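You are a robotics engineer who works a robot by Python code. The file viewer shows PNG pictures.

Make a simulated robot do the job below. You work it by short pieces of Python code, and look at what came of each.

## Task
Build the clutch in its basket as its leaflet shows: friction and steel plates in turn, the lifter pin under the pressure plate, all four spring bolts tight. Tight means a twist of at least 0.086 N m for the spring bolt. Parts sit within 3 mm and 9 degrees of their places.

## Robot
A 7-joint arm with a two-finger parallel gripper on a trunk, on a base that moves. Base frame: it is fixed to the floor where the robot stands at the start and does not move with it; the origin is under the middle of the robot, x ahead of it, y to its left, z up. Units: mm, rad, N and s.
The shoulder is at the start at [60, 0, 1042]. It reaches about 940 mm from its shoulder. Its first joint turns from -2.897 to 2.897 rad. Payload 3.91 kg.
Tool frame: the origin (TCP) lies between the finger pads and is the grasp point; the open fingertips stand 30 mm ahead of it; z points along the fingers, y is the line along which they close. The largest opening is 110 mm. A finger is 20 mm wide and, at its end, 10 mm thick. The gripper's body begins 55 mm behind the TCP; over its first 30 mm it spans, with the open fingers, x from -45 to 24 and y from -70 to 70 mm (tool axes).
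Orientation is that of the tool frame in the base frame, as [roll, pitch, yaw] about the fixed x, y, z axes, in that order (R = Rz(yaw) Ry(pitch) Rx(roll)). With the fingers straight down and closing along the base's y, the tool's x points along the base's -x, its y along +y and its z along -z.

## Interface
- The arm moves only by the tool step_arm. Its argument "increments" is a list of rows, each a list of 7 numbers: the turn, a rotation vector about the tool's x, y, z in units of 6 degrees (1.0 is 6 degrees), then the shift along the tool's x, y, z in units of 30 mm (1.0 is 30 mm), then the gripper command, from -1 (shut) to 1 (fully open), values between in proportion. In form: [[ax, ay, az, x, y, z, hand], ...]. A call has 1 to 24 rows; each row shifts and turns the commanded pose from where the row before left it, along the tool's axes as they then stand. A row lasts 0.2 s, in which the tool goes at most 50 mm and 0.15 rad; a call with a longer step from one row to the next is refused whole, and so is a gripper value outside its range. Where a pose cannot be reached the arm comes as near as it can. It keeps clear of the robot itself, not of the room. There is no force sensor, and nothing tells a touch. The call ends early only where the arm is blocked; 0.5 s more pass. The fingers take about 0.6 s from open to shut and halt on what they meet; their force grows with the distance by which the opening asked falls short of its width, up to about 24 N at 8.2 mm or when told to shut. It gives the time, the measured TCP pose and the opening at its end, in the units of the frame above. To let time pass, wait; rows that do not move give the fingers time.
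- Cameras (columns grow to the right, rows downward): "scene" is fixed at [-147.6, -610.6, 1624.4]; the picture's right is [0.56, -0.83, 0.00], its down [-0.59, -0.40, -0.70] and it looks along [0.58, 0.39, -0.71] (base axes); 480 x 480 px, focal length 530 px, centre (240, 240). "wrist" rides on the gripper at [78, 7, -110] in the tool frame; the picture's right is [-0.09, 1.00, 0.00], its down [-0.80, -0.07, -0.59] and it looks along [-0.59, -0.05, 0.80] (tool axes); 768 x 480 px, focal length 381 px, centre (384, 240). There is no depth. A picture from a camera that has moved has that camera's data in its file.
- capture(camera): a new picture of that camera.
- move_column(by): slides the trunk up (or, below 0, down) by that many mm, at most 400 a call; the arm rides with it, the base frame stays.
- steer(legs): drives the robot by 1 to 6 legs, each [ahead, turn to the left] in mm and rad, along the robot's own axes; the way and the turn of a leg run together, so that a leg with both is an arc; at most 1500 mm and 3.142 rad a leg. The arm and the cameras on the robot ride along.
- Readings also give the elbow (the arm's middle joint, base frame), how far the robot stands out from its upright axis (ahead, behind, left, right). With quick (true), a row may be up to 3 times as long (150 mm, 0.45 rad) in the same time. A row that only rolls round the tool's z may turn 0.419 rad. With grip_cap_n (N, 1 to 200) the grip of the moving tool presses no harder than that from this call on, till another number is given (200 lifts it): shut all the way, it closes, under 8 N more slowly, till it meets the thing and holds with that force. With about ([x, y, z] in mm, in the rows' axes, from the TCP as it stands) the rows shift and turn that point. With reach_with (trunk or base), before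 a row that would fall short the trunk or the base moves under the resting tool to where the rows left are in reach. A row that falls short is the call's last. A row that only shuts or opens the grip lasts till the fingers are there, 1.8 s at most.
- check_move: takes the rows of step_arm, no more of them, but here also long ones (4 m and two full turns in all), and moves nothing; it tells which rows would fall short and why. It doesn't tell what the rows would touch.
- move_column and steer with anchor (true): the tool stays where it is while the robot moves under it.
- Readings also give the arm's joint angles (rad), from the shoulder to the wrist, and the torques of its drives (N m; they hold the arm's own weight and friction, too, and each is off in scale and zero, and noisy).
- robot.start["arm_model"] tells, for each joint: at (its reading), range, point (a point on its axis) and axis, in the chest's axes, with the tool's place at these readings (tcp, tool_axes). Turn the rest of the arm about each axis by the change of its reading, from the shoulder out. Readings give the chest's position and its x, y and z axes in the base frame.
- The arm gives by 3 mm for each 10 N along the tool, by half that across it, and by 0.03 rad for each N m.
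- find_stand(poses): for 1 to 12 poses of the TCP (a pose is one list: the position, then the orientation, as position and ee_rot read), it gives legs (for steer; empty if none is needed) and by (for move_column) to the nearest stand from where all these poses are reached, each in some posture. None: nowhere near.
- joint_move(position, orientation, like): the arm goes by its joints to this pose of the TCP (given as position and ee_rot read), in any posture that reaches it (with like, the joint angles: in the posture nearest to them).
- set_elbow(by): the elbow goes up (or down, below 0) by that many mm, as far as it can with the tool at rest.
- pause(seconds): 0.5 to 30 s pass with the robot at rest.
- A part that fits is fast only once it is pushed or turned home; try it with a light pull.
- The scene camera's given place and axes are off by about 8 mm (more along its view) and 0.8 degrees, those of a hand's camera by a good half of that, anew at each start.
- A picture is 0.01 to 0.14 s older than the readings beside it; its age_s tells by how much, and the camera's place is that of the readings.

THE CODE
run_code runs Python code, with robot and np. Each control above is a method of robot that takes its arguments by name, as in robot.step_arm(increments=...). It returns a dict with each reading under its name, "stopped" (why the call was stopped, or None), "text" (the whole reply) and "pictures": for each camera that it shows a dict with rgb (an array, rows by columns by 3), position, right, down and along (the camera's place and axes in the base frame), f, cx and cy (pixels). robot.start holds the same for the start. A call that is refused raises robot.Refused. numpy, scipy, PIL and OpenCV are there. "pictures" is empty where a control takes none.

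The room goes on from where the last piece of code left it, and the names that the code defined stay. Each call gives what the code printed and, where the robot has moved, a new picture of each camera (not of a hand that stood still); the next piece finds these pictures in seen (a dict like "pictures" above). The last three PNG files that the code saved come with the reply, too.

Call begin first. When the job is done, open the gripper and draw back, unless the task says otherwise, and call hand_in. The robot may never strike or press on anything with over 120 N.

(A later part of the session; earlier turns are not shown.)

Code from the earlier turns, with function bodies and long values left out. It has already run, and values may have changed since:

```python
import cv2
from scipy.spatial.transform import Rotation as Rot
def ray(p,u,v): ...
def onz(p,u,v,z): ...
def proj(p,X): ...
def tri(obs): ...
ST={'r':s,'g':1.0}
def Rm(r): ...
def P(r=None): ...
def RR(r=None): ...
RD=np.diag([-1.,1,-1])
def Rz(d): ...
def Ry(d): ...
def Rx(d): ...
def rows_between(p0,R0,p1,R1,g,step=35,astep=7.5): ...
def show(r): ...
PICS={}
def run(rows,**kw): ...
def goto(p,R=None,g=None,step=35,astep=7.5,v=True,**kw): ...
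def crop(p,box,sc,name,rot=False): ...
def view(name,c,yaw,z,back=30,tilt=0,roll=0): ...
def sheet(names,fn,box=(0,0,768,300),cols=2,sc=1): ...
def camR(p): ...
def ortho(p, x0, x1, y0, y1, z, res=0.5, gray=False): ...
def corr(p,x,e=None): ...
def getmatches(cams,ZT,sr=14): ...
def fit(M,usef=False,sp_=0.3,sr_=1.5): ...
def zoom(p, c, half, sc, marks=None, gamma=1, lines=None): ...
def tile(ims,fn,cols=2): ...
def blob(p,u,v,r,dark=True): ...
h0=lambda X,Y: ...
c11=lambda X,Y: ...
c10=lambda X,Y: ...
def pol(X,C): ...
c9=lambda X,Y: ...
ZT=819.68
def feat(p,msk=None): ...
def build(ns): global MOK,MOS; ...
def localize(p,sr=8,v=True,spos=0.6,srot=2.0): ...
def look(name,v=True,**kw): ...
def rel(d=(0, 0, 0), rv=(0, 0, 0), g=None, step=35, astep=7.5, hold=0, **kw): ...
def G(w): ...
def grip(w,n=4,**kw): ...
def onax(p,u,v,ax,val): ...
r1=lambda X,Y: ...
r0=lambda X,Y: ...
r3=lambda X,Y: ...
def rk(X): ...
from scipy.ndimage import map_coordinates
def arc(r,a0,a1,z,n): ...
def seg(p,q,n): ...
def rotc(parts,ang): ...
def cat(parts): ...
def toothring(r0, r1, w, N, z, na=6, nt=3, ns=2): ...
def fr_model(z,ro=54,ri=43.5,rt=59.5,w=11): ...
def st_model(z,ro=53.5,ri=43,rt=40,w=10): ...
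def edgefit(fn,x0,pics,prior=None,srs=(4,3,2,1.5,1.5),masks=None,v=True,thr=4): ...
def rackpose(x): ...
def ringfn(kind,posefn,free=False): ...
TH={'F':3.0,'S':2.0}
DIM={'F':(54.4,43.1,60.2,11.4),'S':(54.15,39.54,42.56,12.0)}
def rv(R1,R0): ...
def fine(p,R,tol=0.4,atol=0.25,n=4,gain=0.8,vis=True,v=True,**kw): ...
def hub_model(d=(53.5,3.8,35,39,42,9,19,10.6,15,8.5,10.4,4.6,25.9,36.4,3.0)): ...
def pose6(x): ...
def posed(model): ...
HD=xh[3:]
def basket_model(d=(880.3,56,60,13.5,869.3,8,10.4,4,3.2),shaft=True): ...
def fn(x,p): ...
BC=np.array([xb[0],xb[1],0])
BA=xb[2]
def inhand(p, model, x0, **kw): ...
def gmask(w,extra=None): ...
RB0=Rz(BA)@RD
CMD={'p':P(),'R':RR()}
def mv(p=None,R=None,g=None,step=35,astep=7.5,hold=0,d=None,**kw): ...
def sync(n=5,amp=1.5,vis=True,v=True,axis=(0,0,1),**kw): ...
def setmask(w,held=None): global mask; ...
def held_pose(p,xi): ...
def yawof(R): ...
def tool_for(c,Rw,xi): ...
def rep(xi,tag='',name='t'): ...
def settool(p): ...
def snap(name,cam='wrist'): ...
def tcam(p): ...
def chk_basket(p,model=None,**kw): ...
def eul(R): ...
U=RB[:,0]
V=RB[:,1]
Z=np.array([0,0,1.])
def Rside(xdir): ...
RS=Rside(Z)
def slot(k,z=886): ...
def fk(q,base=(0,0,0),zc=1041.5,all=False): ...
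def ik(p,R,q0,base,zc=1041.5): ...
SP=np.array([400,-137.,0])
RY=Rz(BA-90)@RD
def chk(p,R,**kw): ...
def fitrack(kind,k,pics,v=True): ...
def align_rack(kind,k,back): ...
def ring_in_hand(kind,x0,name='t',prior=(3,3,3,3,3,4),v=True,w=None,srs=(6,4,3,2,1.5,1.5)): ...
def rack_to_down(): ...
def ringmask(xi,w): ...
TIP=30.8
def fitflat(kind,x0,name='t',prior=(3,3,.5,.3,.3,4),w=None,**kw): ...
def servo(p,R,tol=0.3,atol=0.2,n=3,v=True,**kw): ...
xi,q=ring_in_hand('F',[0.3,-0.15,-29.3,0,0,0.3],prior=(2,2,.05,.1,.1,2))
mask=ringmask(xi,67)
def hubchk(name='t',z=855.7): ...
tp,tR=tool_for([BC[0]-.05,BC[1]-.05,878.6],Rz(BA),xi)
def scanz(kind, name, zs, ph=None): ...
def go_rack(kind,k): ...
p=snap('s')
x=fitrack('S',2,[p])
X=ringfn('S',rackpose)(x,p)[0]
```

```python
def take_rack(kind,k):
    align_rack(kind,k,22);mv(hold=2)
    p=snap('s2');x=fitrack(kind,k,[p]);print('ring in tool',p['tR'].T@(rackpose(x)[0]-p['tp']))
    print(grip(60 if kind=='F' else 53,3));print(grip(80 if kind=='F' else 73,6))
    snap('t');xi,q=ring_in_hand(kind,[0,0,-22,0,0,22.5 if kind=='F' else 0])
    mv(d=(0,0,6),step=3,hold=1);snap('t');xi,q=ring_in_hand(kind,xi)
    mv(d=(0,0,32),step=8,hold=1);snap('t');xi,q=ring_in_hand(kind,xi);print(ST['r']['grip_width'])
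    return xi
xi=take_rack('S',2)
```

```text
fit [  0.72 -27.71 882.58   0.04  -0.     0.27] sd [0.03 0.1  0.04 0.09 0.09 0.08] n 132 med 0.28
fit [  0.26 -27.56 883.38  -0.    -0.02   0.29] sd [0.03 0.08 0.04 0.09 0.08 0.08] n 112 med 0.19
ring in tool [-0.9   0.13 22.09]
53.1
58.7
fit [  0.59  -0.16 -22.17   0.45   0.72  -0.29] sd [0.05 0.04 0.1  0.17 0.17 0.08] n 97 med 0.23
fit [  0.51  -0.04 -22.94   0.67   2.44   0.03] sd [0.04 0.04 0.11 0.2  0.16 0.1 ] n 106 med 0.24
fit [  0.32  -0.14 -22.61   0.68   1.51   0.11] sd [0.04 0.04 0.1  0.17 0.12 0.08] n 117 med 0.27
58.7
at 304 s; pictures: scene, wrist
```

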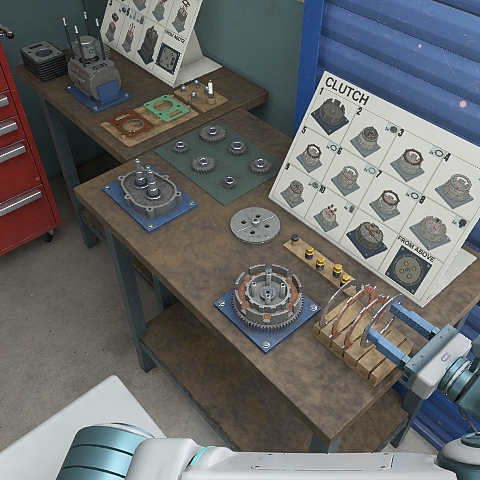

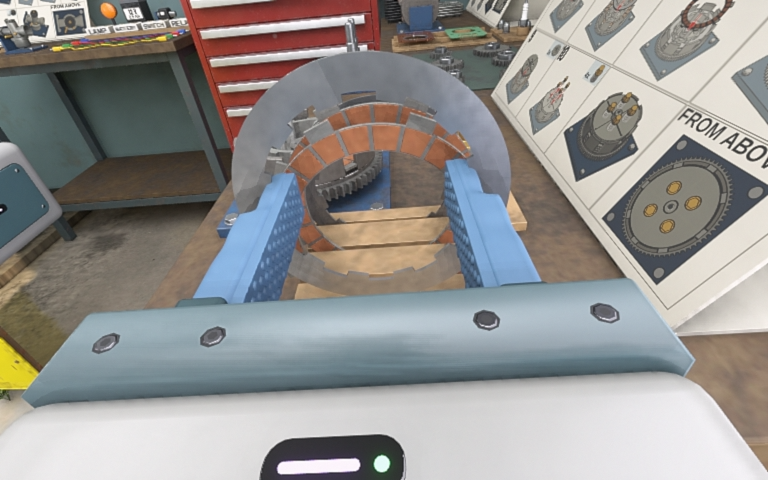

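```python
def table_regrip(kind,xi,Rt):
    global mask
    mv([SP[0],SP[1],1040],Rt,step=30);mv([SP[0],SP[1],875],step=25,hold=2)
    snap('t');xi,q=ring_in_hand(kind,xi);mask=ringmask(xi,ST['r']['grip_width'])
    servo([SP[0],SP[1],ZT+TIP+3],Rt,tol=.8,atol=.4,n=1,step=10)
    mv(d=(0,0,-2.7),hold=2,step=2);p=look('t',v=False);c,R=held_pose(p,xi)
    wr=60 if kind=='F' else 51
    print(grip(wr,5));look('t',v=False)
    xw=fitflat(kind,[c[0],c[1],ZT+TH[kind]/2,0,0,yawof(R)],prior=(3,3,.3,.1,.1,4))
    Rg=Rz(xw[5])@RD
    mv(d=(0,0,2));servo([xw[0],xw[1],ZT+TIP+2.5],Rg,tol=.6,atol=.35,n=2)
    mv([xw[0],xw[1],ZT+TIP-0.4],hold=2,step=2);p=look('t',v=False);print('tip z',p['tp'][2]-ZT)
    print(grip(wr+21,6))
    z0=-(TIP-TH[kind]/2)
    mv(d=(0,0,8),step=4,hold=2);look('t',v=False);xi,q=ring_in_hand(kind,[0,0,z0,0,0,0])
    mv(d=(0,0,20),step=10,hold=2);look('t',v=False);xi2,q=ring_in_hand(kind,xi);print(ST['r']['grip_width'])
    xi,q=ring_in_hand(kind,[xi2[0],xi2[1],z0,0,0,xi2[5]],prior=(2,2,.05,.1,.1,2));mask=ringmask(xi,ST['r']['grip_width'])
    return xi
rack_to_down()
xi=table_regrip('S',xi,RB0)
```

```text
fit [  0.44  -0.21 -21.87   0.33   0.73   0.01] sd [0.04 0.03 0.09 0.15 0.12 0.08] n 129 med 0.21
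servo 1 err [0.33 0.1  0.25] [-0.17 -0.3  -0.09]
51.3
fit [ 400.44 -136.5   820.55    0.02    0.09  -15.55] sd [0.03 0.03 0.08 0.08 0.07 0.07] n 156 med 0.23
servo 2 err [-0.07 -0.71 -0.14] [-0.02 -0.24  0.26]
tip z 30.734124933532826
STOPPED stopped in row 1: the arm was blocked; the commanded pose is now the measured one time_s: 331.2
position: [402.1, -135.4, 852.5]
ee_rot: [3.136, -0.001, 2.875]
grip_width: 59.3
joint angles: [-0.291, 0.82, 0.639, 1.744, -0.649, 0.796, 1.251]
joint torques: [-1.19, -19.91, 4.67, -4.35, 0.09, 0.13, 0.18]
elbow: [233.1, -350.0, 1279.8]
joints allow a turn about the tool's z of: [2.967, -4.538]
trunk travel left (down, up): [-487.0, 123.0]
robot x, y, heading: [-126.5, -369.4, -0.266]
stands out: [498.0, 257.0, 416.0, 258.0]
chest position: [-123.9, -367.4, 1041.7]
chest axes: [[0.966, -0.2587, -0.0001], [0.2587, 0.966, -0.0001], [0.0001, 0.0, 1.0]]
stopped in row 1: the arm was blocked; the commanded pose is now the measured one
59.3
fit [ -0.53   0.33 -31.11  -5.12   1.31   2.42] sd [0.35 0.43 0.9  0.53 0.78 0.5 ] n 22 med 0.15
fit [ -0.35  -0.65 -31.78  -5.67   2.22   2.19] sd [0.61 0.74 2.13 1.65 1.68 0.69] n 18 med 0.1
72.0
fit [  0.35  -0.58 -29.8    0.01   0.02   1.98] sd [0.11 0.13 0.05 0.1  0.1  0.3 ] n 17 med 0.12
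at 333 s; pictures: scene, wrist
```

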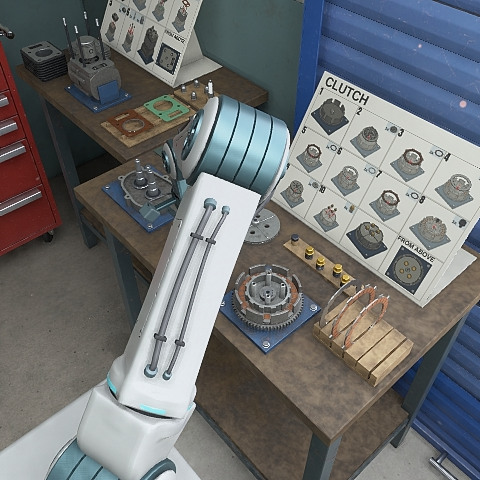

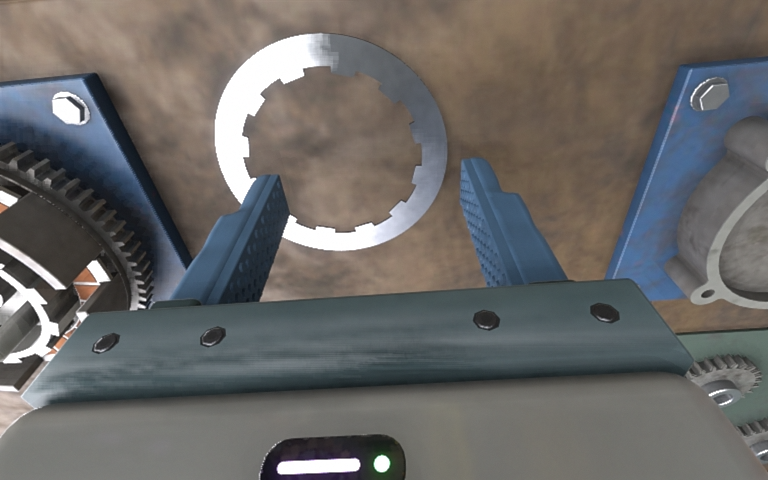

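```python
CMD['p'],CMD['R']=PICS['t']['tp'].copy(),PICS['t']['tR'].copy()
grip(50);setmask(50);p=look('t')
c=np.mean([onz(p,*q,ZT+2) for q in [(215,135),(447,145),(325,34),(337,250)]],0);print(c)
best=None
for ph in range(-30,0,5):
    xw=fitflat('S',[c[0],c[1],ZT+1,0,0,ph],prior=(5,5,.3,.1,.1,5),v=False);xw=fitflat('S',xw,prior=(5,5,.3,.1,.1,5))
```

```text
loc n 51 dTCP [ 1.   -0.84  0.24] drot(mrad) [-1.03 -1.15 -1.94] med 0.14
[ 389.37 -152.39  821.68]
fit [ 394.57 -154.29  821.1    -0.04    0.04  -32.2 ] sd [0.03 0.05 0.09 0.08 0.08 0.08] n 105 med 0.19
fit [ 394.58 -154.34  820.91   -0.04    0.07  -15.94] sd [0.03 0.04 0.08 0.08 0.08 0.08] n 178 med 0.22
fit [ 394.58 -154.35  820.9    -0.03    0.06  -15.93] sd [0.03 0.04 0.08 0.08 0.08 0.08] n 177 med 0.22
fit [ 394.59 -154.34  820.92   -0.03    0.08  -15.88] sd [0.03 0.04 0.08 0.08 0.08 0.08] n 177 med 0.23
fit [ 394.58 -154.35  820.89   -0.03    0.05  -15.94] sd [0.03 0.04 0.08 0.08 0.08 0.08] n 176 med 0.22
fit [ 394.63 -154.3   821.01   -0.03    0.06   -2.2 ] sd [0.03 0.05 0.09 0.08 0.08 0.07] n 105 med 0.21
at 334 s; pictures: scene, wrist
```

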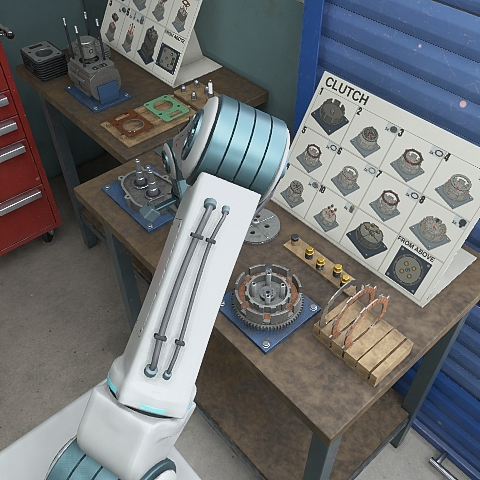

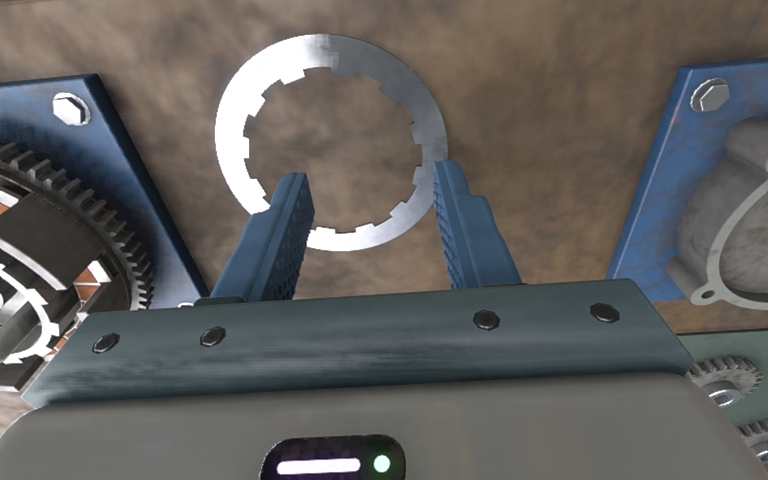

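```python
def grip(w,n=4,**kw):
    ST['g']=G(w); r=run([[0,0,0,0,0,0,ST['g']]]*n,**kw)
    if r['stopped']: CMD['p'],CMD['R']=P(),RR()
    return r['grip_width']
xw=np.array([394.58,-154.35,820.7,0,0,-15.93])
Rg=Rz(xw[5])@RD
mv([xw[0],xw[1],ZT+TIP+12],Rg);servo([xw[0],xw[1],ZT+TIP+3],Rg,tol=.4,atol=.2,n=4,step=5)
print(grip(55,4))
mv([xw[0],xw[1],ZT+TIP+0.1],hold=3,step=1.5);p=look('t');print(p['tp']-[xw[0],xw[1],ZT],rv(p['tR'],Rg))
```

```text
servo 4 err [ 0.59 -0.41  0.51] [-0.15 -0.33 -0.  ]
55.4
loc n 49 dTCP [-0.2   0.5  -0.58] drot(mrad) [ 0.3   1.04 -0.26] med 0.13
[-0.5  -0.69 31.27] [-0.16 -0.32  0.03]
at 342 s; pictures: scene, wrist
```

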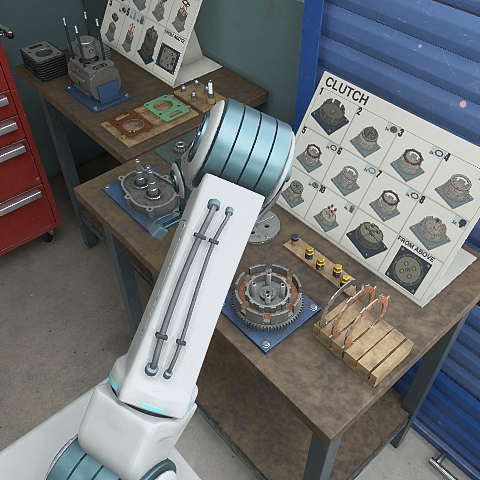

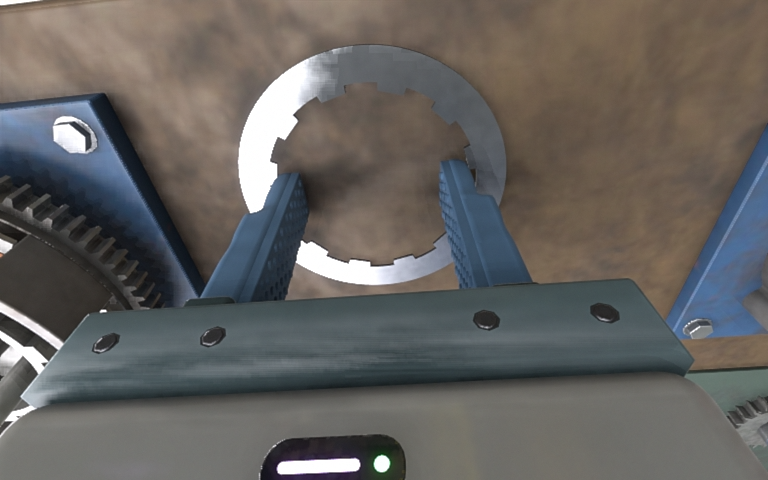

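```python
mv(d=(0.3,0.4,-0.7),hold=3);p=look('t');print(p['tp']-[xw[0],xw[1],ZT],rv(p['tR'],Rg))
print(grip(63,5,grip_cap_n=8));p=look('t');print(p['tp']-[xw[0],xw[1],ZT],rv(p['tR'],Rg))
xi,q=ring_in_hand('S',[0,0,-29.8,0,0,0])
mv(d=(0,0,3),step=1.5,hold=2);p=look('t');print(p['tp']-[xw[0],xw[1],ZT],ST['r']['grip_width']);xi,q=ring_in_hand('S',[0,0,-29.8,0,0,0])
```

```text
loc n 49 dTCP [ 0.94  0.23 -0.08] drot(mrad) [ 0.2  -0.97 -1.89] med 0.17
[ 0.43 -0.04 31.1 ] [-0.18 -0.46  0.05]
63.1
loc n 46 dTCP [ 0.03 -1.23 -0.41] drot(mrad) [-2.21 -0.35 -2.27] med 0.18
[ 0.19  0.08 31.97] [-0.42 -0.31  0.  ]
fit [ -0.48   4.35 -30.99   0.21   0.49  -0.12] sd [0.04 0.04 0.1  0.14 0.11 0.08] n 148 med 0.21
loc n 44 dTCP [-0.11  1.09  0.81] drot(mrad) [-0.62 -0.22  0.2 ] med 0.16
[ 0.1   0.05 33.66] 63.0
fit [ -0.39   4.17 -32.89   0.07   0.44  -0.21] sd [0.04 0.04 0.11 0.14 0.12 0.08] n 151 med 0.23
at 345 s; pictures: scene, wrist
```

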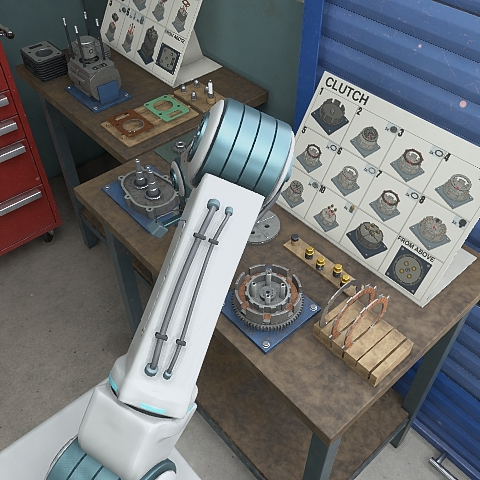

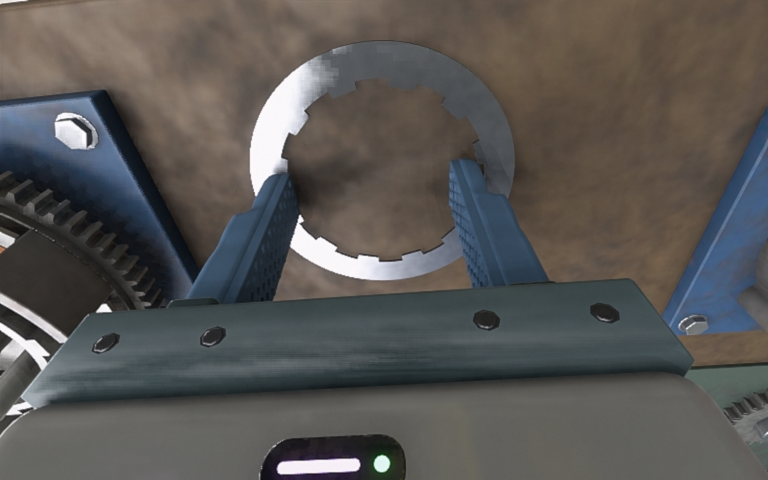

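```python
mv(d=(0,0,5),step=3,hold=2);print(grip(110,5,grip_cap_n=200));setmask(110);p=look('t')
xw=fitflat('S',xw+np.r_[V*4.2,0,0,0],prior=(3,3,.3,.1,.1,4))
Rg=Rz(xw[5])@RD
def servo(p,R,tol=0.3,atol=0.2,n=3,v=True,log=False,**kw):
    p=np.array(p,float)
    for i in range(n+1):
        mv(p,R,hold=3,**kw);q=look('t',v=False);e=q['tp']-p;a=rv(q['tR'],R)
        if log: print('  ',e,a,rv(RR(),R))
        if (np.linalg.norm(e[:2])<tol and abs(e[2])<max(.4,tol) and np.abs(a).max()<atol) or i==n: break
        CMD['p']=CMD['p']+e*.7;CMD['R']=Rot.from_rotvec(a*.7,degrees=True).as_matrix()@CMD['R']
    if v: print('servo',i,'err',e,a)
    return q
servo([xw[0],xw[1],ZT+TIP+4],Rg,tol=.25,atol=.15,n=6,log=True)
xi,q=ring_in_hand('S',[0,0,-34,0,0,0],prior=(2,2,.3,.1,.1,2))
```

```text
110.0
loc n 35 dTCP [ 1.04 -0.03  0.64] drot(mrad) [-2.43 -1.66  0.44] med 0.22
fit [ 395.8  -150.19  820.82   -0.07    0.07  -15.45] sd [0.03 0.04 0.07 0.07 0.07 0.07] n 192 med 0.23
   [ 0.16 -0.29  0.47] [-0.19 -0.32  0.15] [-0.15 -0.2   0.23]
   [ 0.34 -0.08  0.58] [ 0.08 -0.18  0.11] [ 0.13 -0.09  0.17]
   [ 0.36  0.69 -0.25] [-0.15  0.3   0.07] [-0.09  0.44  0.17]
   [-0.47 -0.21 -0.17] [ 0.14 -0.03 -0.46] [ 0.2  -0.06 -0.34]
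   [-0.44  0.05 -0.21] [ 0.06 -0.08  0.04] [ 0.14 -0.04  0.17]
   [-0.42  0.03 -0.23] [ 0.07 -0.07  0.04] [ 0.14 -0.04  0.17]
   [ 0.96 -0.16  0.63] [ 0.08 -0.14  0.07] [ 0.14 -0.04  0.17]
servo 6 err [ 0.96 -0.16  0.63] [ 0.08 -0.14  0.07]
fit [ -1.14  -0.16 -34.41  -0.11   0.03  -0.  ] sd [0.03 0.03 0.07 0.08 0.07 0.07] n 199 med 0.23
at 354 s; pictures: scene, wrist
```

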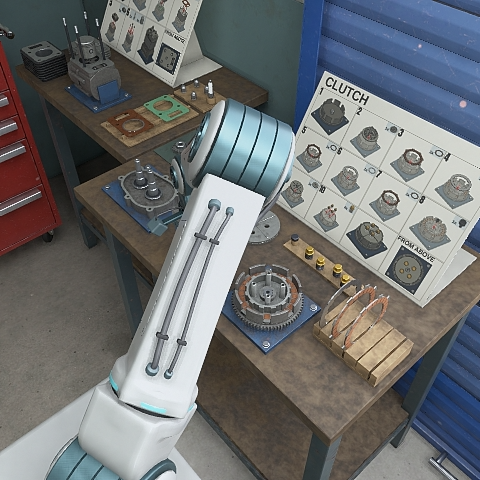

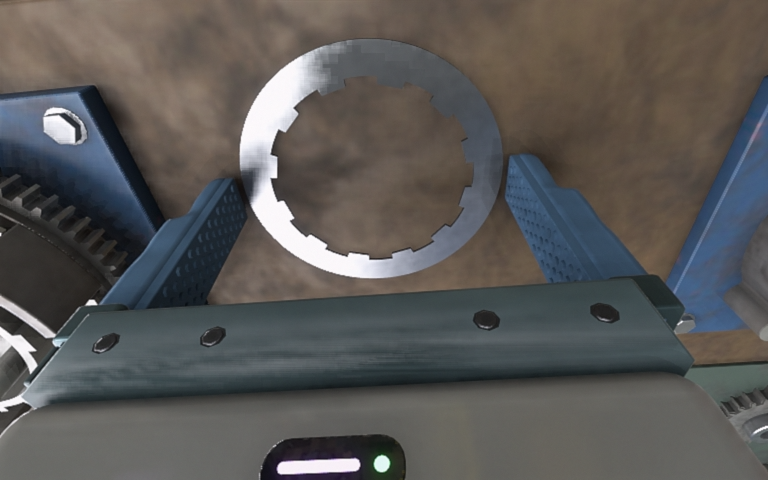

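```python
mv(d=-U*1.0+Z*-4.4,step=1.5,hold=3);p=look('t');print(p['tp']-[xw[0],xw[1],ZT])
xi,q=ring_in_hand('S',[0,0,-30,0,0,0],prior=(2,2,.3,.1,.1,2))
```

```text
loc n 34 dTCP [-0.5   0.53 -1.54] drot(mrad) [-0.16  0.31 -0.88] med 0.25
[ 0.35 -0.12 31.09]
fit [ -0.41  -0.14 -30.12  -0.12   0.04  -0.25] sd [0.03 0.03 0.07 0.07 0.07 0.07] n 195 med 0.24
at 355 s; pictures: scene, wrist
```

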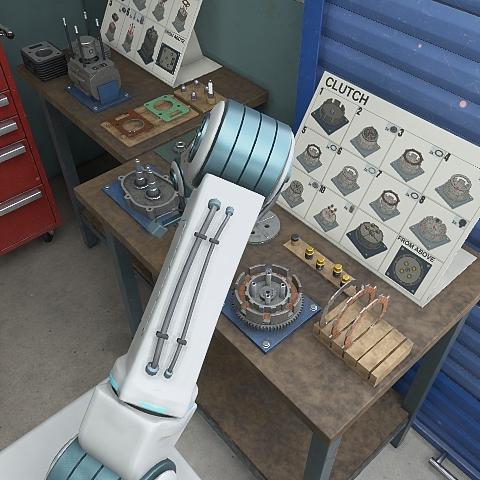

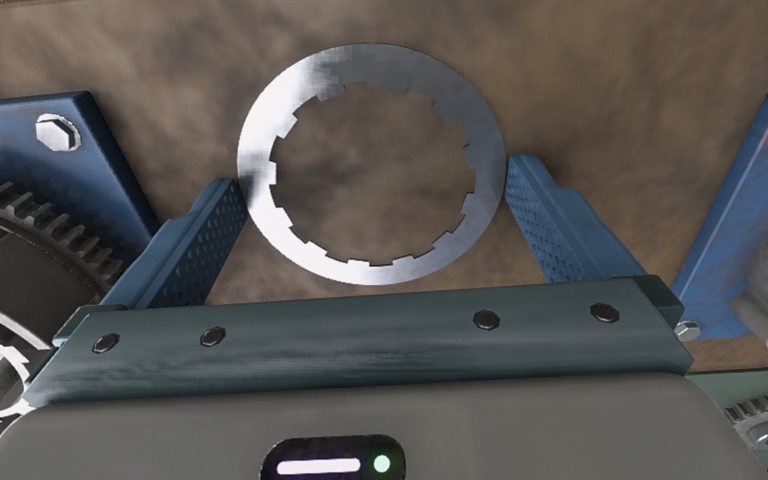

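```python
mv(d=(0,0,-0.8),hold=3);p=look('t');print(p['tp']-[xw[0],xw[1],ZT])
print(grip(104,5));p=look('t');print(p['tp']-[xw[0],xw[1],ZT])
xi,q=ring_in_hand('S',[0,0,-29.8,0,0,0],prior=(2,2,1,1,1,2))
mv(d=(0,0,4),step=1.5,hold=2);p=look('t');print(p['tp']-[xw[0],xw[1],ZT],ST['r']['grip_width']);xi,q=ring_in_hand('S',[0,0,-29.8,0,0,0])
```

```text
loc n 34 dTCP [-0.36 -0.82 -1.14] drot(mrad) [-0.23 -0.47 -3.09] med 0.25
[ 0.34  0.17 30.74]
108.2
loc n 34 dTCP [-0.33 -0.72 -1.05] drot(mrad) [-0.74 -0.54 -2.84] med 0.26
[ 0.41  0.32 30.74]
fit [ -0.35  -0.17 -29.76  -0.25  -0.02  -0.1 ] sd [0.04 0.04 0.09 0.11 0.1  0.07] n 190 med 0.24
loc n 34 dTCP [ 0.12 -0.64  0.07] drot(mrad) [-1.67 -0.7  -1.47] med 0.2
[-0.18  0.38 33.71] 108.2
fit [ -0.45  -0.2  -29.7   -0.07   0.05  -0.66] sd [0.04 0.03 0.09 0.1  0.11 0.07] n 191 med 0.24
at 359 s; pictures: scene, wrist
```

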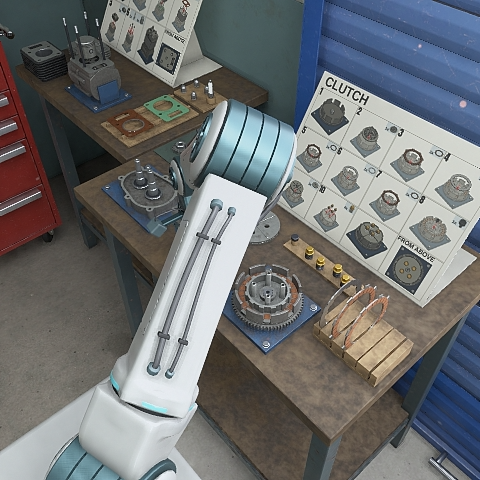

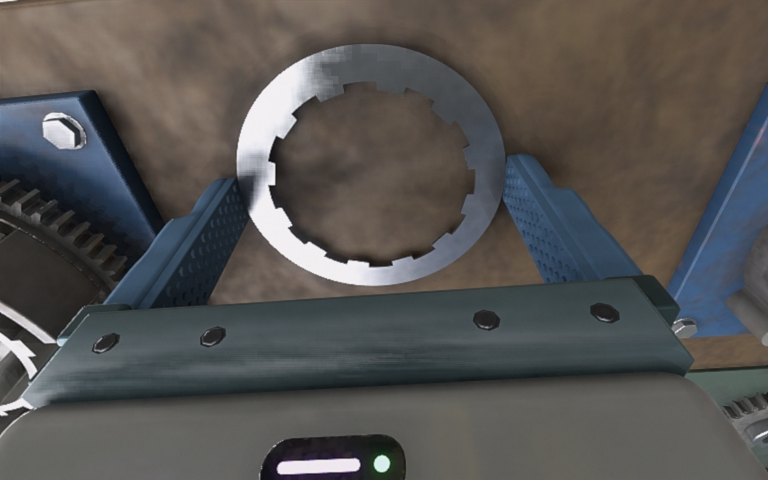

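```python
ST['r']=robot.pause(seconds=5);snap('t');xi2,q=ring_in_hand('S',xi)
ok=abs(xi2[2]-xi[2])<0.3 and ST['r']['grip_width']>107
if ok:
    xi=xi2;mask=ringmask(xi,108)
    mv(d=(0,0,10),step=4,hold=1);snap('t');xi2,q=ring_in_hand('S',xi)
    if ST['r']['grip_width']>107:
        mv(d=(0,0,75),step=12)
        tp,tR=tool_for([BC[0],BC[1],908],Rz(BA),xi);mv(tp,tR,step=15,hold=2)
        snap('t');xi2,q=ring_in_hand('S',xi);print(ST['r']['grip_width'])
```

```text
fit [ -0.44  -0.19 -29.73  -0.07   0.02  -0.75] sd [0.04 0.03 0.09 0.1  0.11 0.07] n 188 med 0.25
fit [ -0.48  -0.15 -29.64  -0.15   0.08  -0.8 ] sd [0.03 0.03 0.09 0.1  0.11 0.07] n 183 med 0.27
fit [ -0.4   -0.22 -29.83  -0.07  -0.18  -0.61] sd [0.04 0.03 0.09 0.1  0.11 0.06] n 188 med 0.33
108.2
at 369 s; pictures: scene, wrist
```

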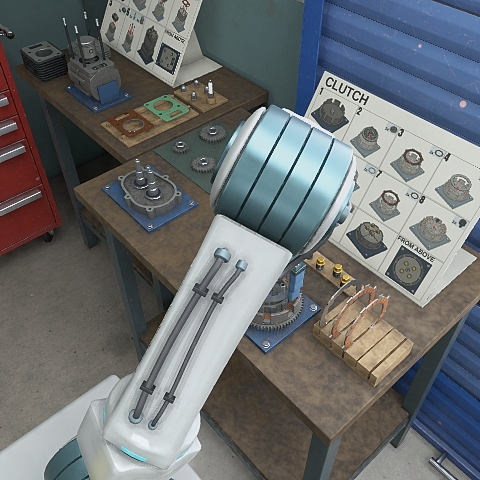

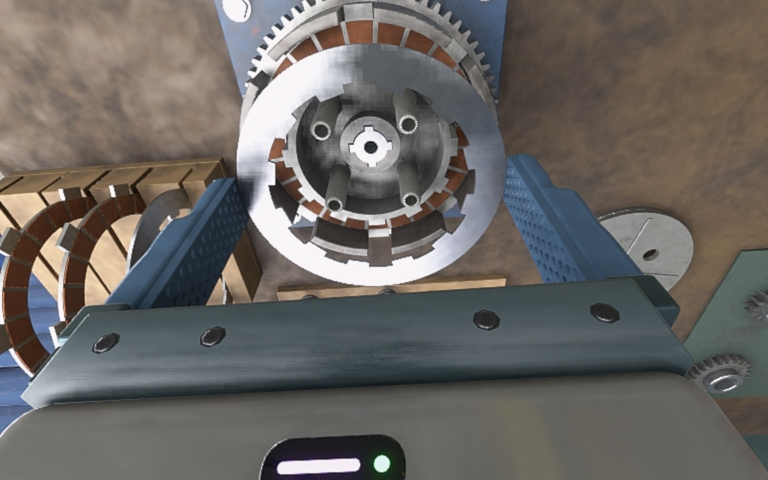

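```python
xi=np.array([-0.45,-0.19,-29.72,-0.08,0.02,-0.72])
HP=np.array([374.55,-317.65]);HA=-15.35
def hub_inner(d=HD):
    rf,zf,ri,rr,rt,w,zt,zb,rb,rh,rkey,wk,rp,zp,rph=d
    parts=[arc(ri,0,360,zt,60)]+toothring(rh,rkey,wk,4,zb,5,2,2)
    for k in range(4):
        a,b=arc(rph,0,360,zp,14);parts+=rotc([(a+[rp,0,0],b)],45+90*k)
    return cat(parts)
HUBI=hub_inner()
def hubchk(name='t',v=True): return edgefit(posed(HUBI),[HP[0],HP[1],855.7,0,0,HA],[PICS[name]],prior=np.array([2,2,.1,.01,.01,2]),srs=(2,1.5,1.5),masks=[gmask(ST['r']['grip_width'])],v=v)
def center_on_hub(xi,z,tol=0.2,n=8,yaw=None,ztol=.6):
    yaw=HA if yaw is None else yaw
    tp,tR=tool_for([HP[0],HP[1],z],Rz(yaw),xi)
    for i in range(n):
        mv(tp,tR,step=5,hold=3);p=look('t',v=False);c,R=held_pose(p,xi);xh=hubchk(v=False)
        e=np.r_[c[:2]-(xh[:2]+HP)/2,c[2]-z];a=rv(p['tR'],tR)
        print(i,'err',e,a,'hub',xh[:2]-HP,round(xh[5],2))
        if np.linalg.norm(e[:2])<tol and abs(e[2])<ztol and abs(a[2])<.5 and abs(a[:2]).max()<.45: return True
        CMD['p']=CMD['p']+e*.6;CMD['R']=Rot.from_rotvec(a*.5*(np.abs(a)>.2),degrees=True).as_matrix()@CMD['R']
    return False
center_on_hub(xi,885,tol=.5,n=2)
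print(center_on_hub(xi,882.2))
ring_in_hand('S',xi)
tile([zoom(PICS['t'],(375,155),(165,145),4)],'a.png',1)
```

```text
0 err [1.05 1.25 0.66] [0.06 0.09 0.31] hub [-0.05 -0.19] -15.25
1 err [0.31 0.5  0.27] [-0.04 -0.01 -0.21] hub [-0.18  0.03] -15.45
0 err [ 0.39  0.65 -0.28] [-0.01  0.02 -0.21] hub [-0.11  0.04] -15.38
1 err [ 0.15 -0.74  0.53] [-0.03  0.03  0.32] hub [-0.15 -0.03] -15.39
2 err [ 0.19 -0.12 -0.12] [0.01 0.07 0.33] hub [-0.04 -0.07] -15.42
3 err [ 0.29 -0.13  0.33] [ 0.01  0.01 -0.19] hub [-0.17 -0.15] -15.36
4 err [ 0.35 -0.09  0.25] [ 0.    0.01 -0.19] hub [-0.11 -0.11] -15.46
5 err [-0.38 -0.36 -0.3 ] [-0.04  0.04 -0.2 ] hub [-0.12  0.06] -15.44
6 err [-0.31 -0.33 -0.36] [-0.01  0.05 -0.2 ] hub [-0.14 -0.04] -15.41
7 err [-0.16 -0.33  0.39] [ 0.03  0.08 -0.18] hub [-0.09 -0.11] -15.32
False
fit [ -0.35  -0.12 -30.29  -0.4   -0.69  -0.33] sd [0.04 0.03 0.09 0.1  0.11 0.07] n 183 med 0.31
at 379 s; pictures: scene, wrist, a.png
```

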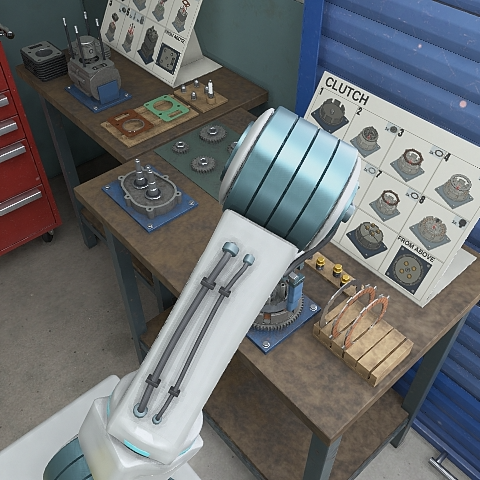

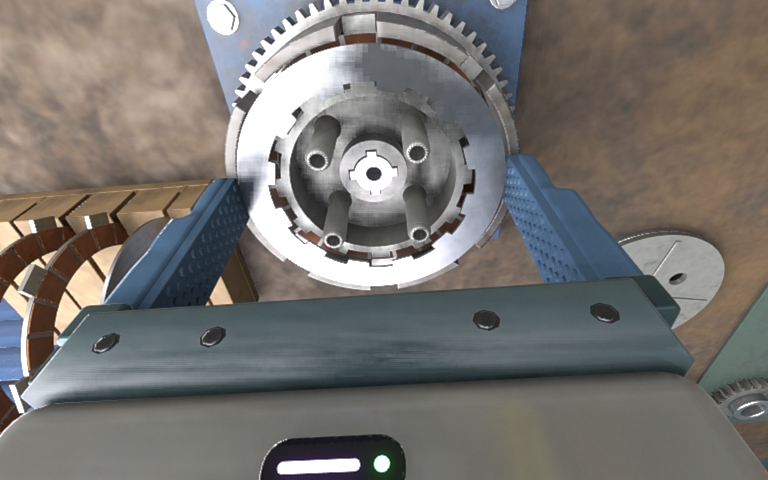

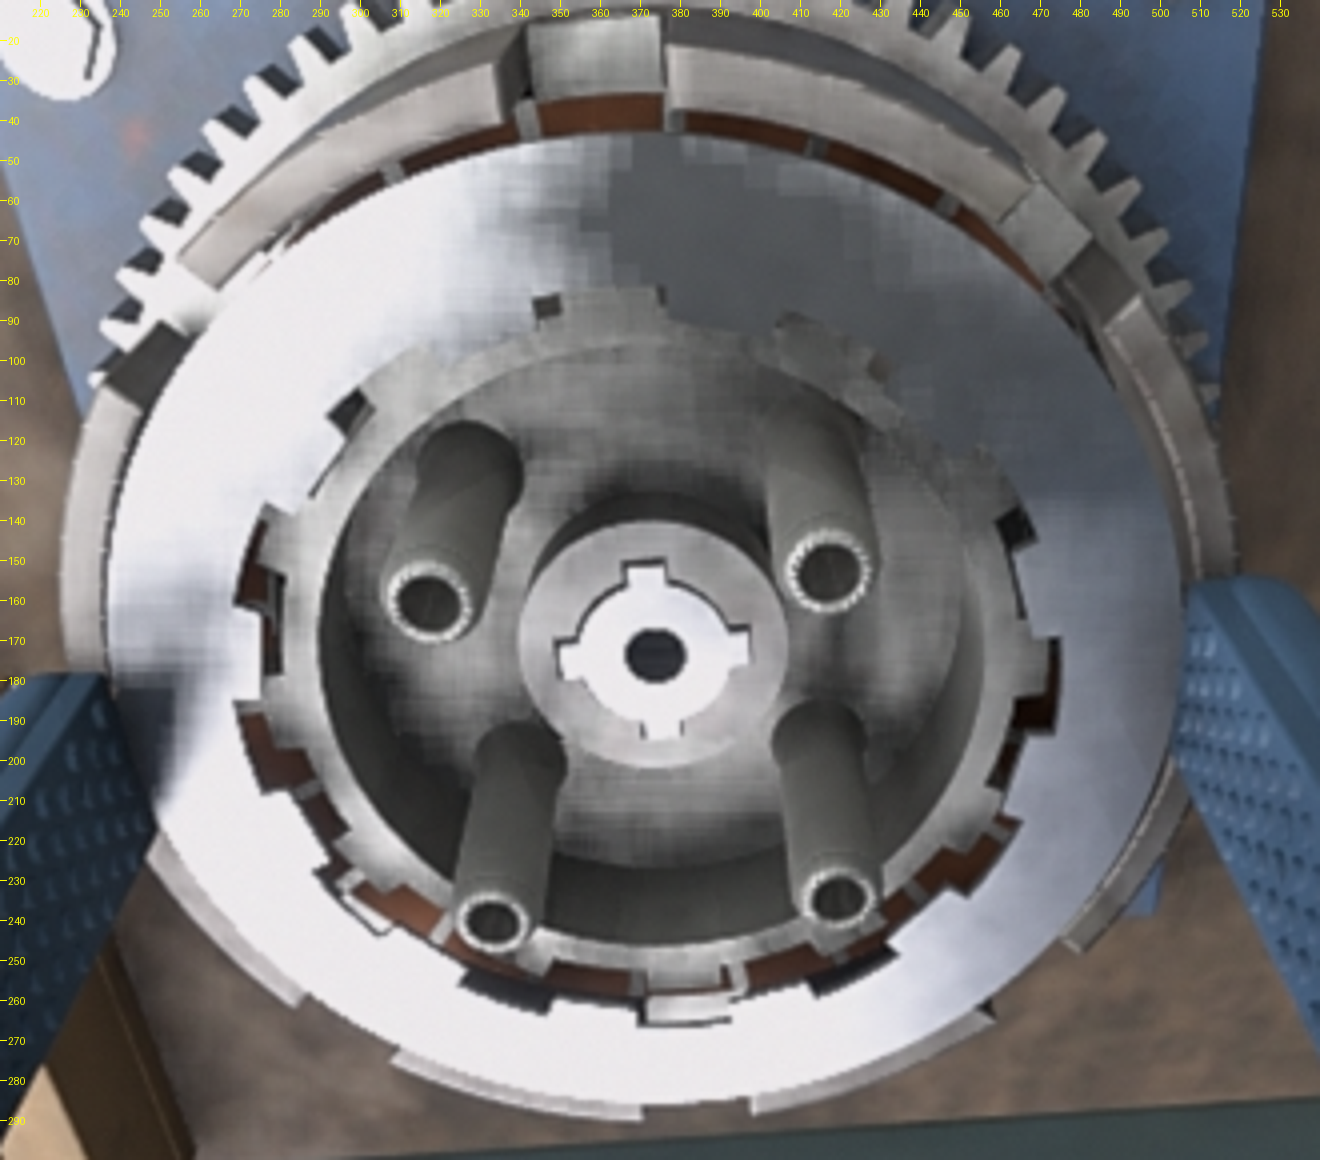

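```python
xi=np.array([-0.45,-0.17,-29.75,-0.08,0.02,-0.6])
ok=center_on_hub(xi,882.0,tol=.22,n=14)
if ok:
    print(grip(110,5));setmask(110)
    mv(d=(0,0,22),step=8,hold=3);p=look('S1')
    X=st_model(0,*DIM['S'])[0]@Rz(HA).T+[HP[0],HP[1],864.5]
    tile([zoom(p,(375,140),(150,135),4,marks=X)],'a.png',1)
```

```text
0 err [0.81 0.4  0.25] [-0.03  0.01 -0.09] hub [-0.21  0.02] -15.28
1 err [-0.07 -0.12  0.  ] [-0.04 -0.02 -0.07] hub [-0.19  0.01] -15.38
110.0
loc n 147 dTCP [ 0.08 -0.1   0.11] drot(mrad) [ 0.32 -0.47  1.66] med 0.13
at 384 s; pictures: scene, wrist, a.png
```

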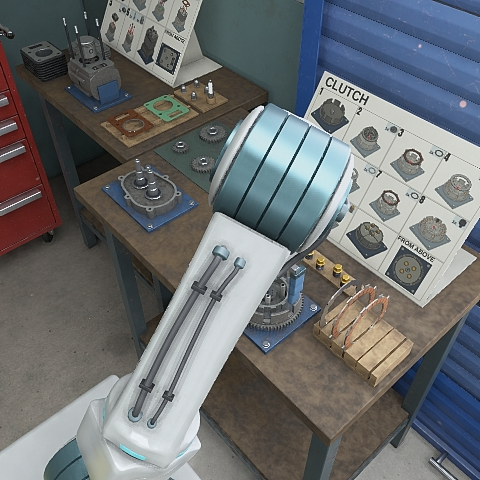

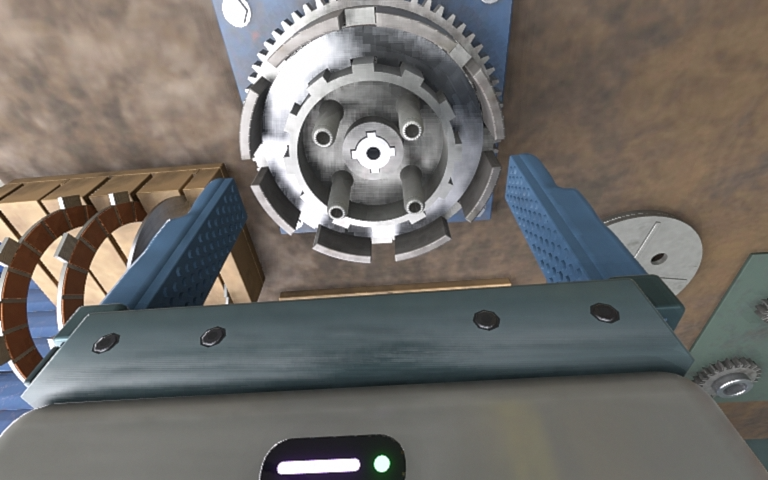

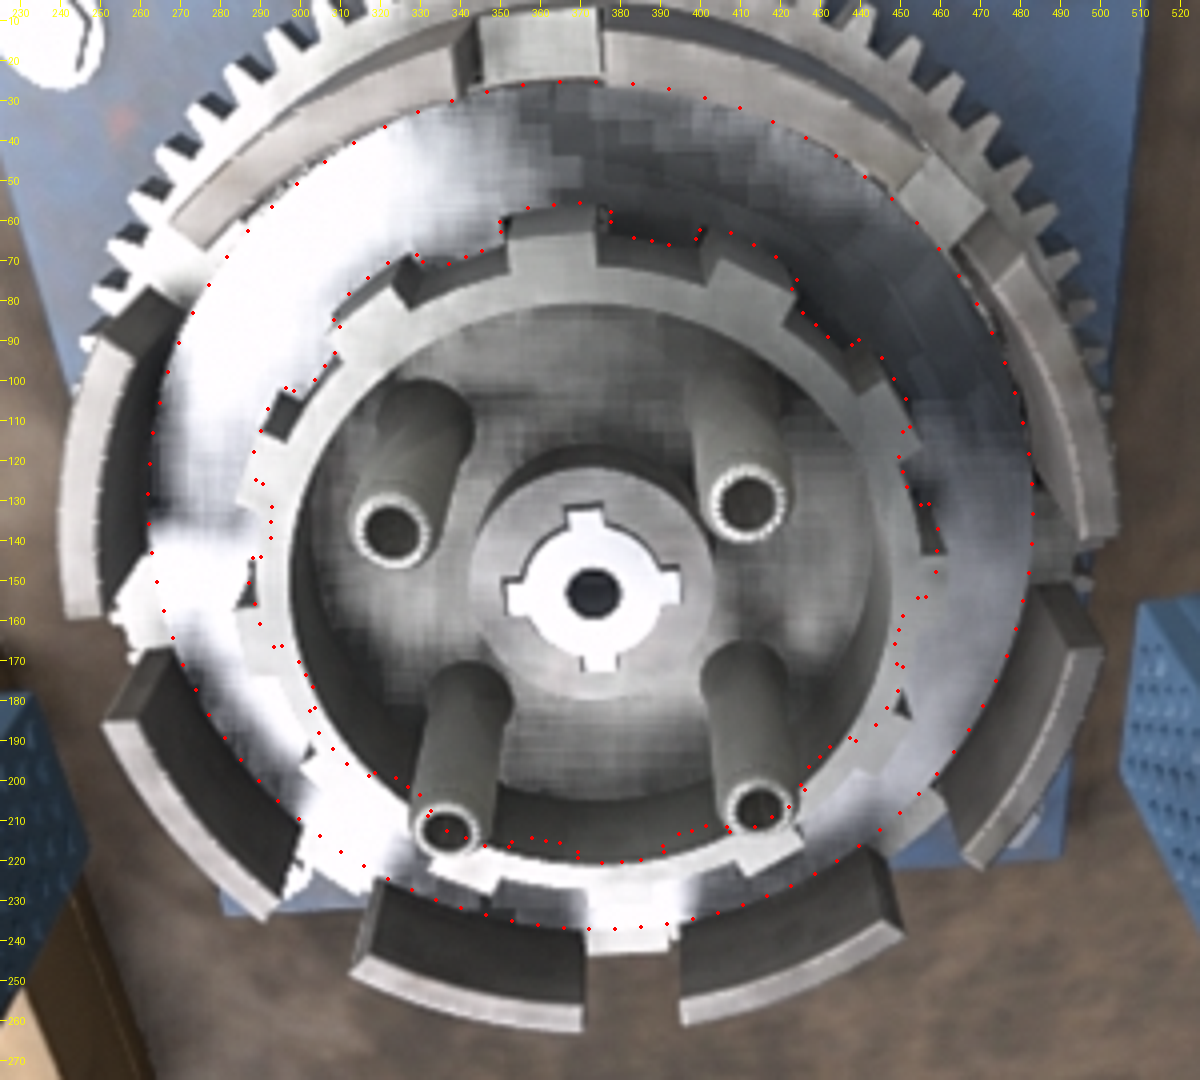

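```python
x=go_rack('F',3)
xi=take_rack('F',3)
```

```text
[0.97, 1.25, 0.703, 1.614, 0.654, 1.367, 0.724]
fit [ -0.86  -0.51 887.04  -0.02   0.06  21.96] sd [0.04 0.11 0.05 0.09 0.09 0.06] n 102 med 0.26
fit [  0.38   1.37 887.27   0.06   0.03  23.  ] sd [0.04 0.1  0.04 0.08 0.08 0.06] n 113 med 0.27
fit [  1.58   0.97 887.93   0.04   0.02  22.85] sd [0.03 0.08 0.04 0.09 0.07 0.05] n 91 med 0.21
ring in tool [-0.1   0.1  21.65]
59.8
68.1
fit [ -0.02  -0.35 -21.75   0.3    1.53  22.51] sd [0.04 0.04 0.09 0.14 0.16 0.07] n 89 med 0.28
fit [ -0.03  -0.02 -21.8    0.01   1.41  22.64] sd [0.04 0.04 0.08 0.12 0.11 0.05] n 98 med 0.26
fit [ -0.36  -0.01 -21.26   0.2    1.35  22.69] sd [0.03 0.03 0.07 0.11 0.09 0.06] n 108 med 0.21
68.1
at 407 s; pictures: scene, wrist
```

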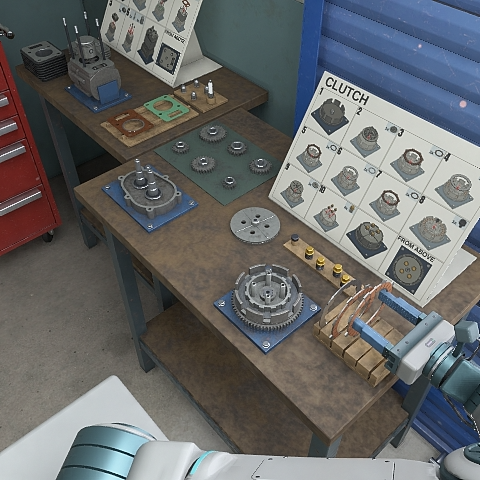

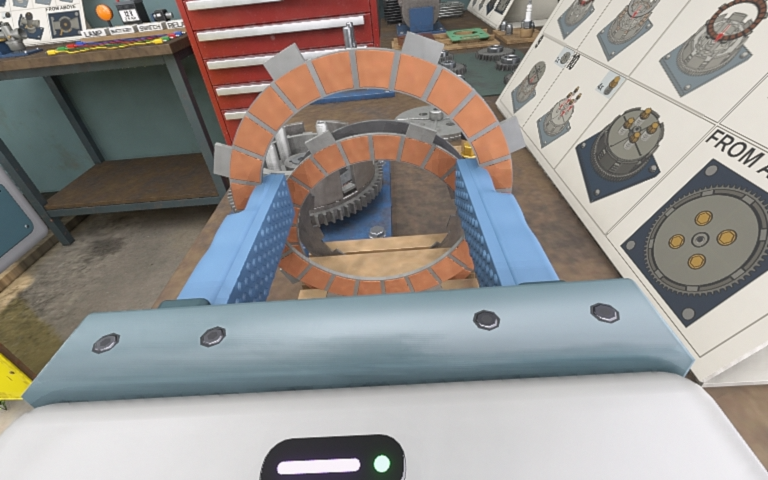

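```python
def lay_down(kind,xi,Rt,at=None):
    global mask
    at=SP if at is None else at
    mv([at[0],at[1],1040],Rt,step=30);mv([at[0],at[1],875],step=25,hold=2)
    snap('t');xi,q=ring_in_hand(kind,xi);mask=ringmask(xi,ST['r']['grip_width'])
    servo([at[0],at[1],ZT+TIP+3],Rt,tol=.8,atol=.4,n=1,step=10)
    mv(d=(0,0,-2.2),hold=2,step=2);p=look('t',v=False);c,R=held_pose(p,xi)
    print(grip(60 if kind=='F' else 51,5));look('t',v=False)
    return fitflat(kind,[c[0],c[1],ZT+TH[kind]/2,0,0,yawof(R)],prior=(3,3,.3,.1,.1,4))
def touch_z(z,tol=.15,n=5):
    # creep down until the visual TCP height is z
    for i in range(n):
        p=look('t',v=False);e=p['tp'][2]-z
        if e<tol: break
        mv(d=(0,0,-min(e*.8+.1,1.5)),hold=3)
    print('height over target',round(e,2));return p
def regrip_F(xw):
    global mask
    Rg=Rz(xw[5])@RD
    mv(d=(0,0,2));servo([xw[0],xw[1],ZT+TIP+2.5],Rg,tol=.6,atol=.35,n=3)
    mv([xw[0],xw[1],ZT+TIP+0.5],hold=3,step=2);touch_z(ZT+TIP+.05)
    print(grip(63.5,3),grip(76,5));print(look('t',v=False)['tp'][2]-ZT)
    z0=-(TIP-1.5)
    mv(d=(0,0,5),step=2.5,hold=2);look('t',v=False);xi,q=ring_in_hand('F',[0,0,z0,0,0,0]);print(ST['r']['grip_width'])
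    return xi
rack_to_down()
xw=lay_down('F',xi,Rz(BA-22.6)@RD)
xi=regrip_F(xw)
```

```text
fit [ -0.03  -0.35 -21.78   0.31   1.94  22.51] sd [0.04 0.04 0.08 0.13 0.1  0.06] n 104 med 0.24
servo 1 err [ 0.1  -0.83 -0.13] [ 0.31  0.06 -0.18]
59.6
fit [ 399.41 -137.45  821.81   -0.07    0.08  -15.71] sd [0.03 0.04 0.08 0.07 0.07 0.04] n 111 med 0.22
servo 1 err [0.38 0.11 0.45] [ 0.3   0.1  -0.01]
height over target -0.1
64.1 67.4
30.543282893240303
fit [  0.16  -0.09 -28.78  -0.21  -0.01  -0.01] sd [0.03 0.03 0.08 0.1  0.09 0.05] n 126 med 0.23
67.4
at 442 s; pictures: scene, wrist
```

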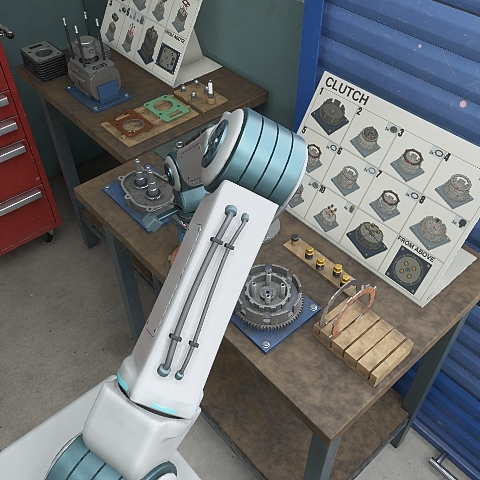

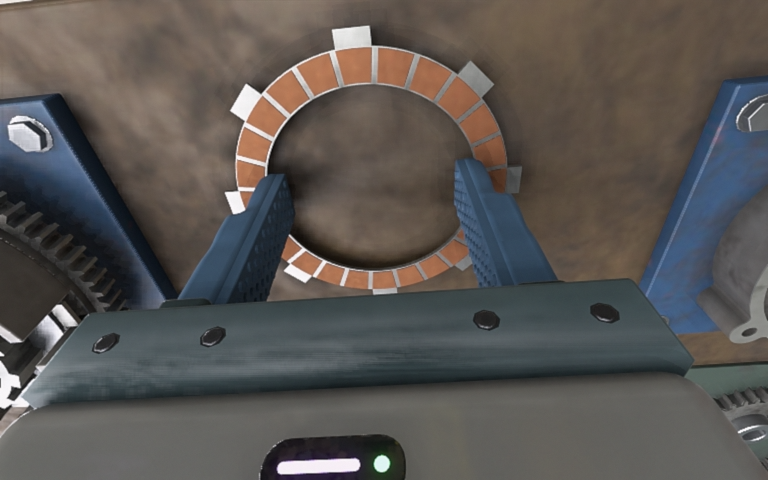

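```python
def place_F(xi,ztop,name):
    global mask
    mv(d=(0,0,20),step=8,hold=2);snap('t')
    xi,q=ring_in_hand('F',[xi[0],xi[1],-29.2,0,0,xi[5]],prior=(2,2,.05,.1,.1,2));mask=ringmask(xi,67)
    if ST['r']['grip_width']>70: print('LOST');return
    mv(d=(0,0,65),step=15)
    tp,tR=tool_for([BC[0],BC[1],912],Rz(BA),xi);mv(tp,tR,step=20,hold=2)
    center_on_hub(xi,885,tol=.4,n=4,yaw=BA)
    xi2,q=ring_in_hand('F',xi,prior=(2,2,.05,.1,.1,2));xi=(xi+xi2)/2
    ok=center_on_hub(xi,878.9,tol=.35,n=10,yaw=BA)
    xi3,q=ring_in_hand('F',xi,prior=(2,2,1,1,1,2))
    if ok and abs(xi3[2]-xi[2])<.8:
        print(grip(58,4));setmask(58)
        mv(d=(0,0,25),step=10,hold=3);p=look(name)
        X=fr_model(0,*DIM['F'])[0]@Rz(BA).T+[BC[0],BC[1],ztop]
        tile([zoom(p,(375,140),(150,135),4,marks=X)],'a.png',1)
    return xi
xi=place_F(xi,867.7,'F2')
```

```text
fit [  0.25  -0.37 -29.2   -0.03  -0.08   0.36] sd [0.03 0.04 0.04 0.07 0.07 0.05] n 135 med 0.35
0 err [-0.83  1.18 -0.26] [ 0.02  0.06 -0.13] hub [-0.06 -0.01] -15.27
1 err [-0.1   0.43 -0.31] [ 0.03  0.   -0.11] hub [-0.1  -0.02] -15.38
2 err [-0.13  0.46 -0.31] [ 0.02  0.   -0.1 ] hub [-0.08 -0.05] -15.36
3 err [ 0.51 -0.25  0.48] [-0.01 -0.01 -0.13] hub [-0.05  0.04] -15.39
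fit [  0.53   0.13 -29.22  -0.11  -0.16   0.16] sd [0.04 0.04 0.04 0.08 0.06 0.05] n 127 med 0.38
0 err [0.69 0.3  0.06] [-0.04 -0.02 -0.22] hub [-0.11  0.07] -15.27
1 err [-0.02 -0.03 -0.36] [-0.04 -0.04 -0.22] hub [-0.12  0.04] -15.4
fit [  0.07  -0.23 -28.81   0.07  -0.13   0.41] sd [0.04 0.04 0.09 0.1  0.1  0.05] n 136 med 0.27
57.4
loc n 171 dTCP [-0.72  0.68 -0.27] drot(mrad) [-0.04  1.13  1.43] med 0.11
at 464 s; pictures: scene, wrist, a.png
```

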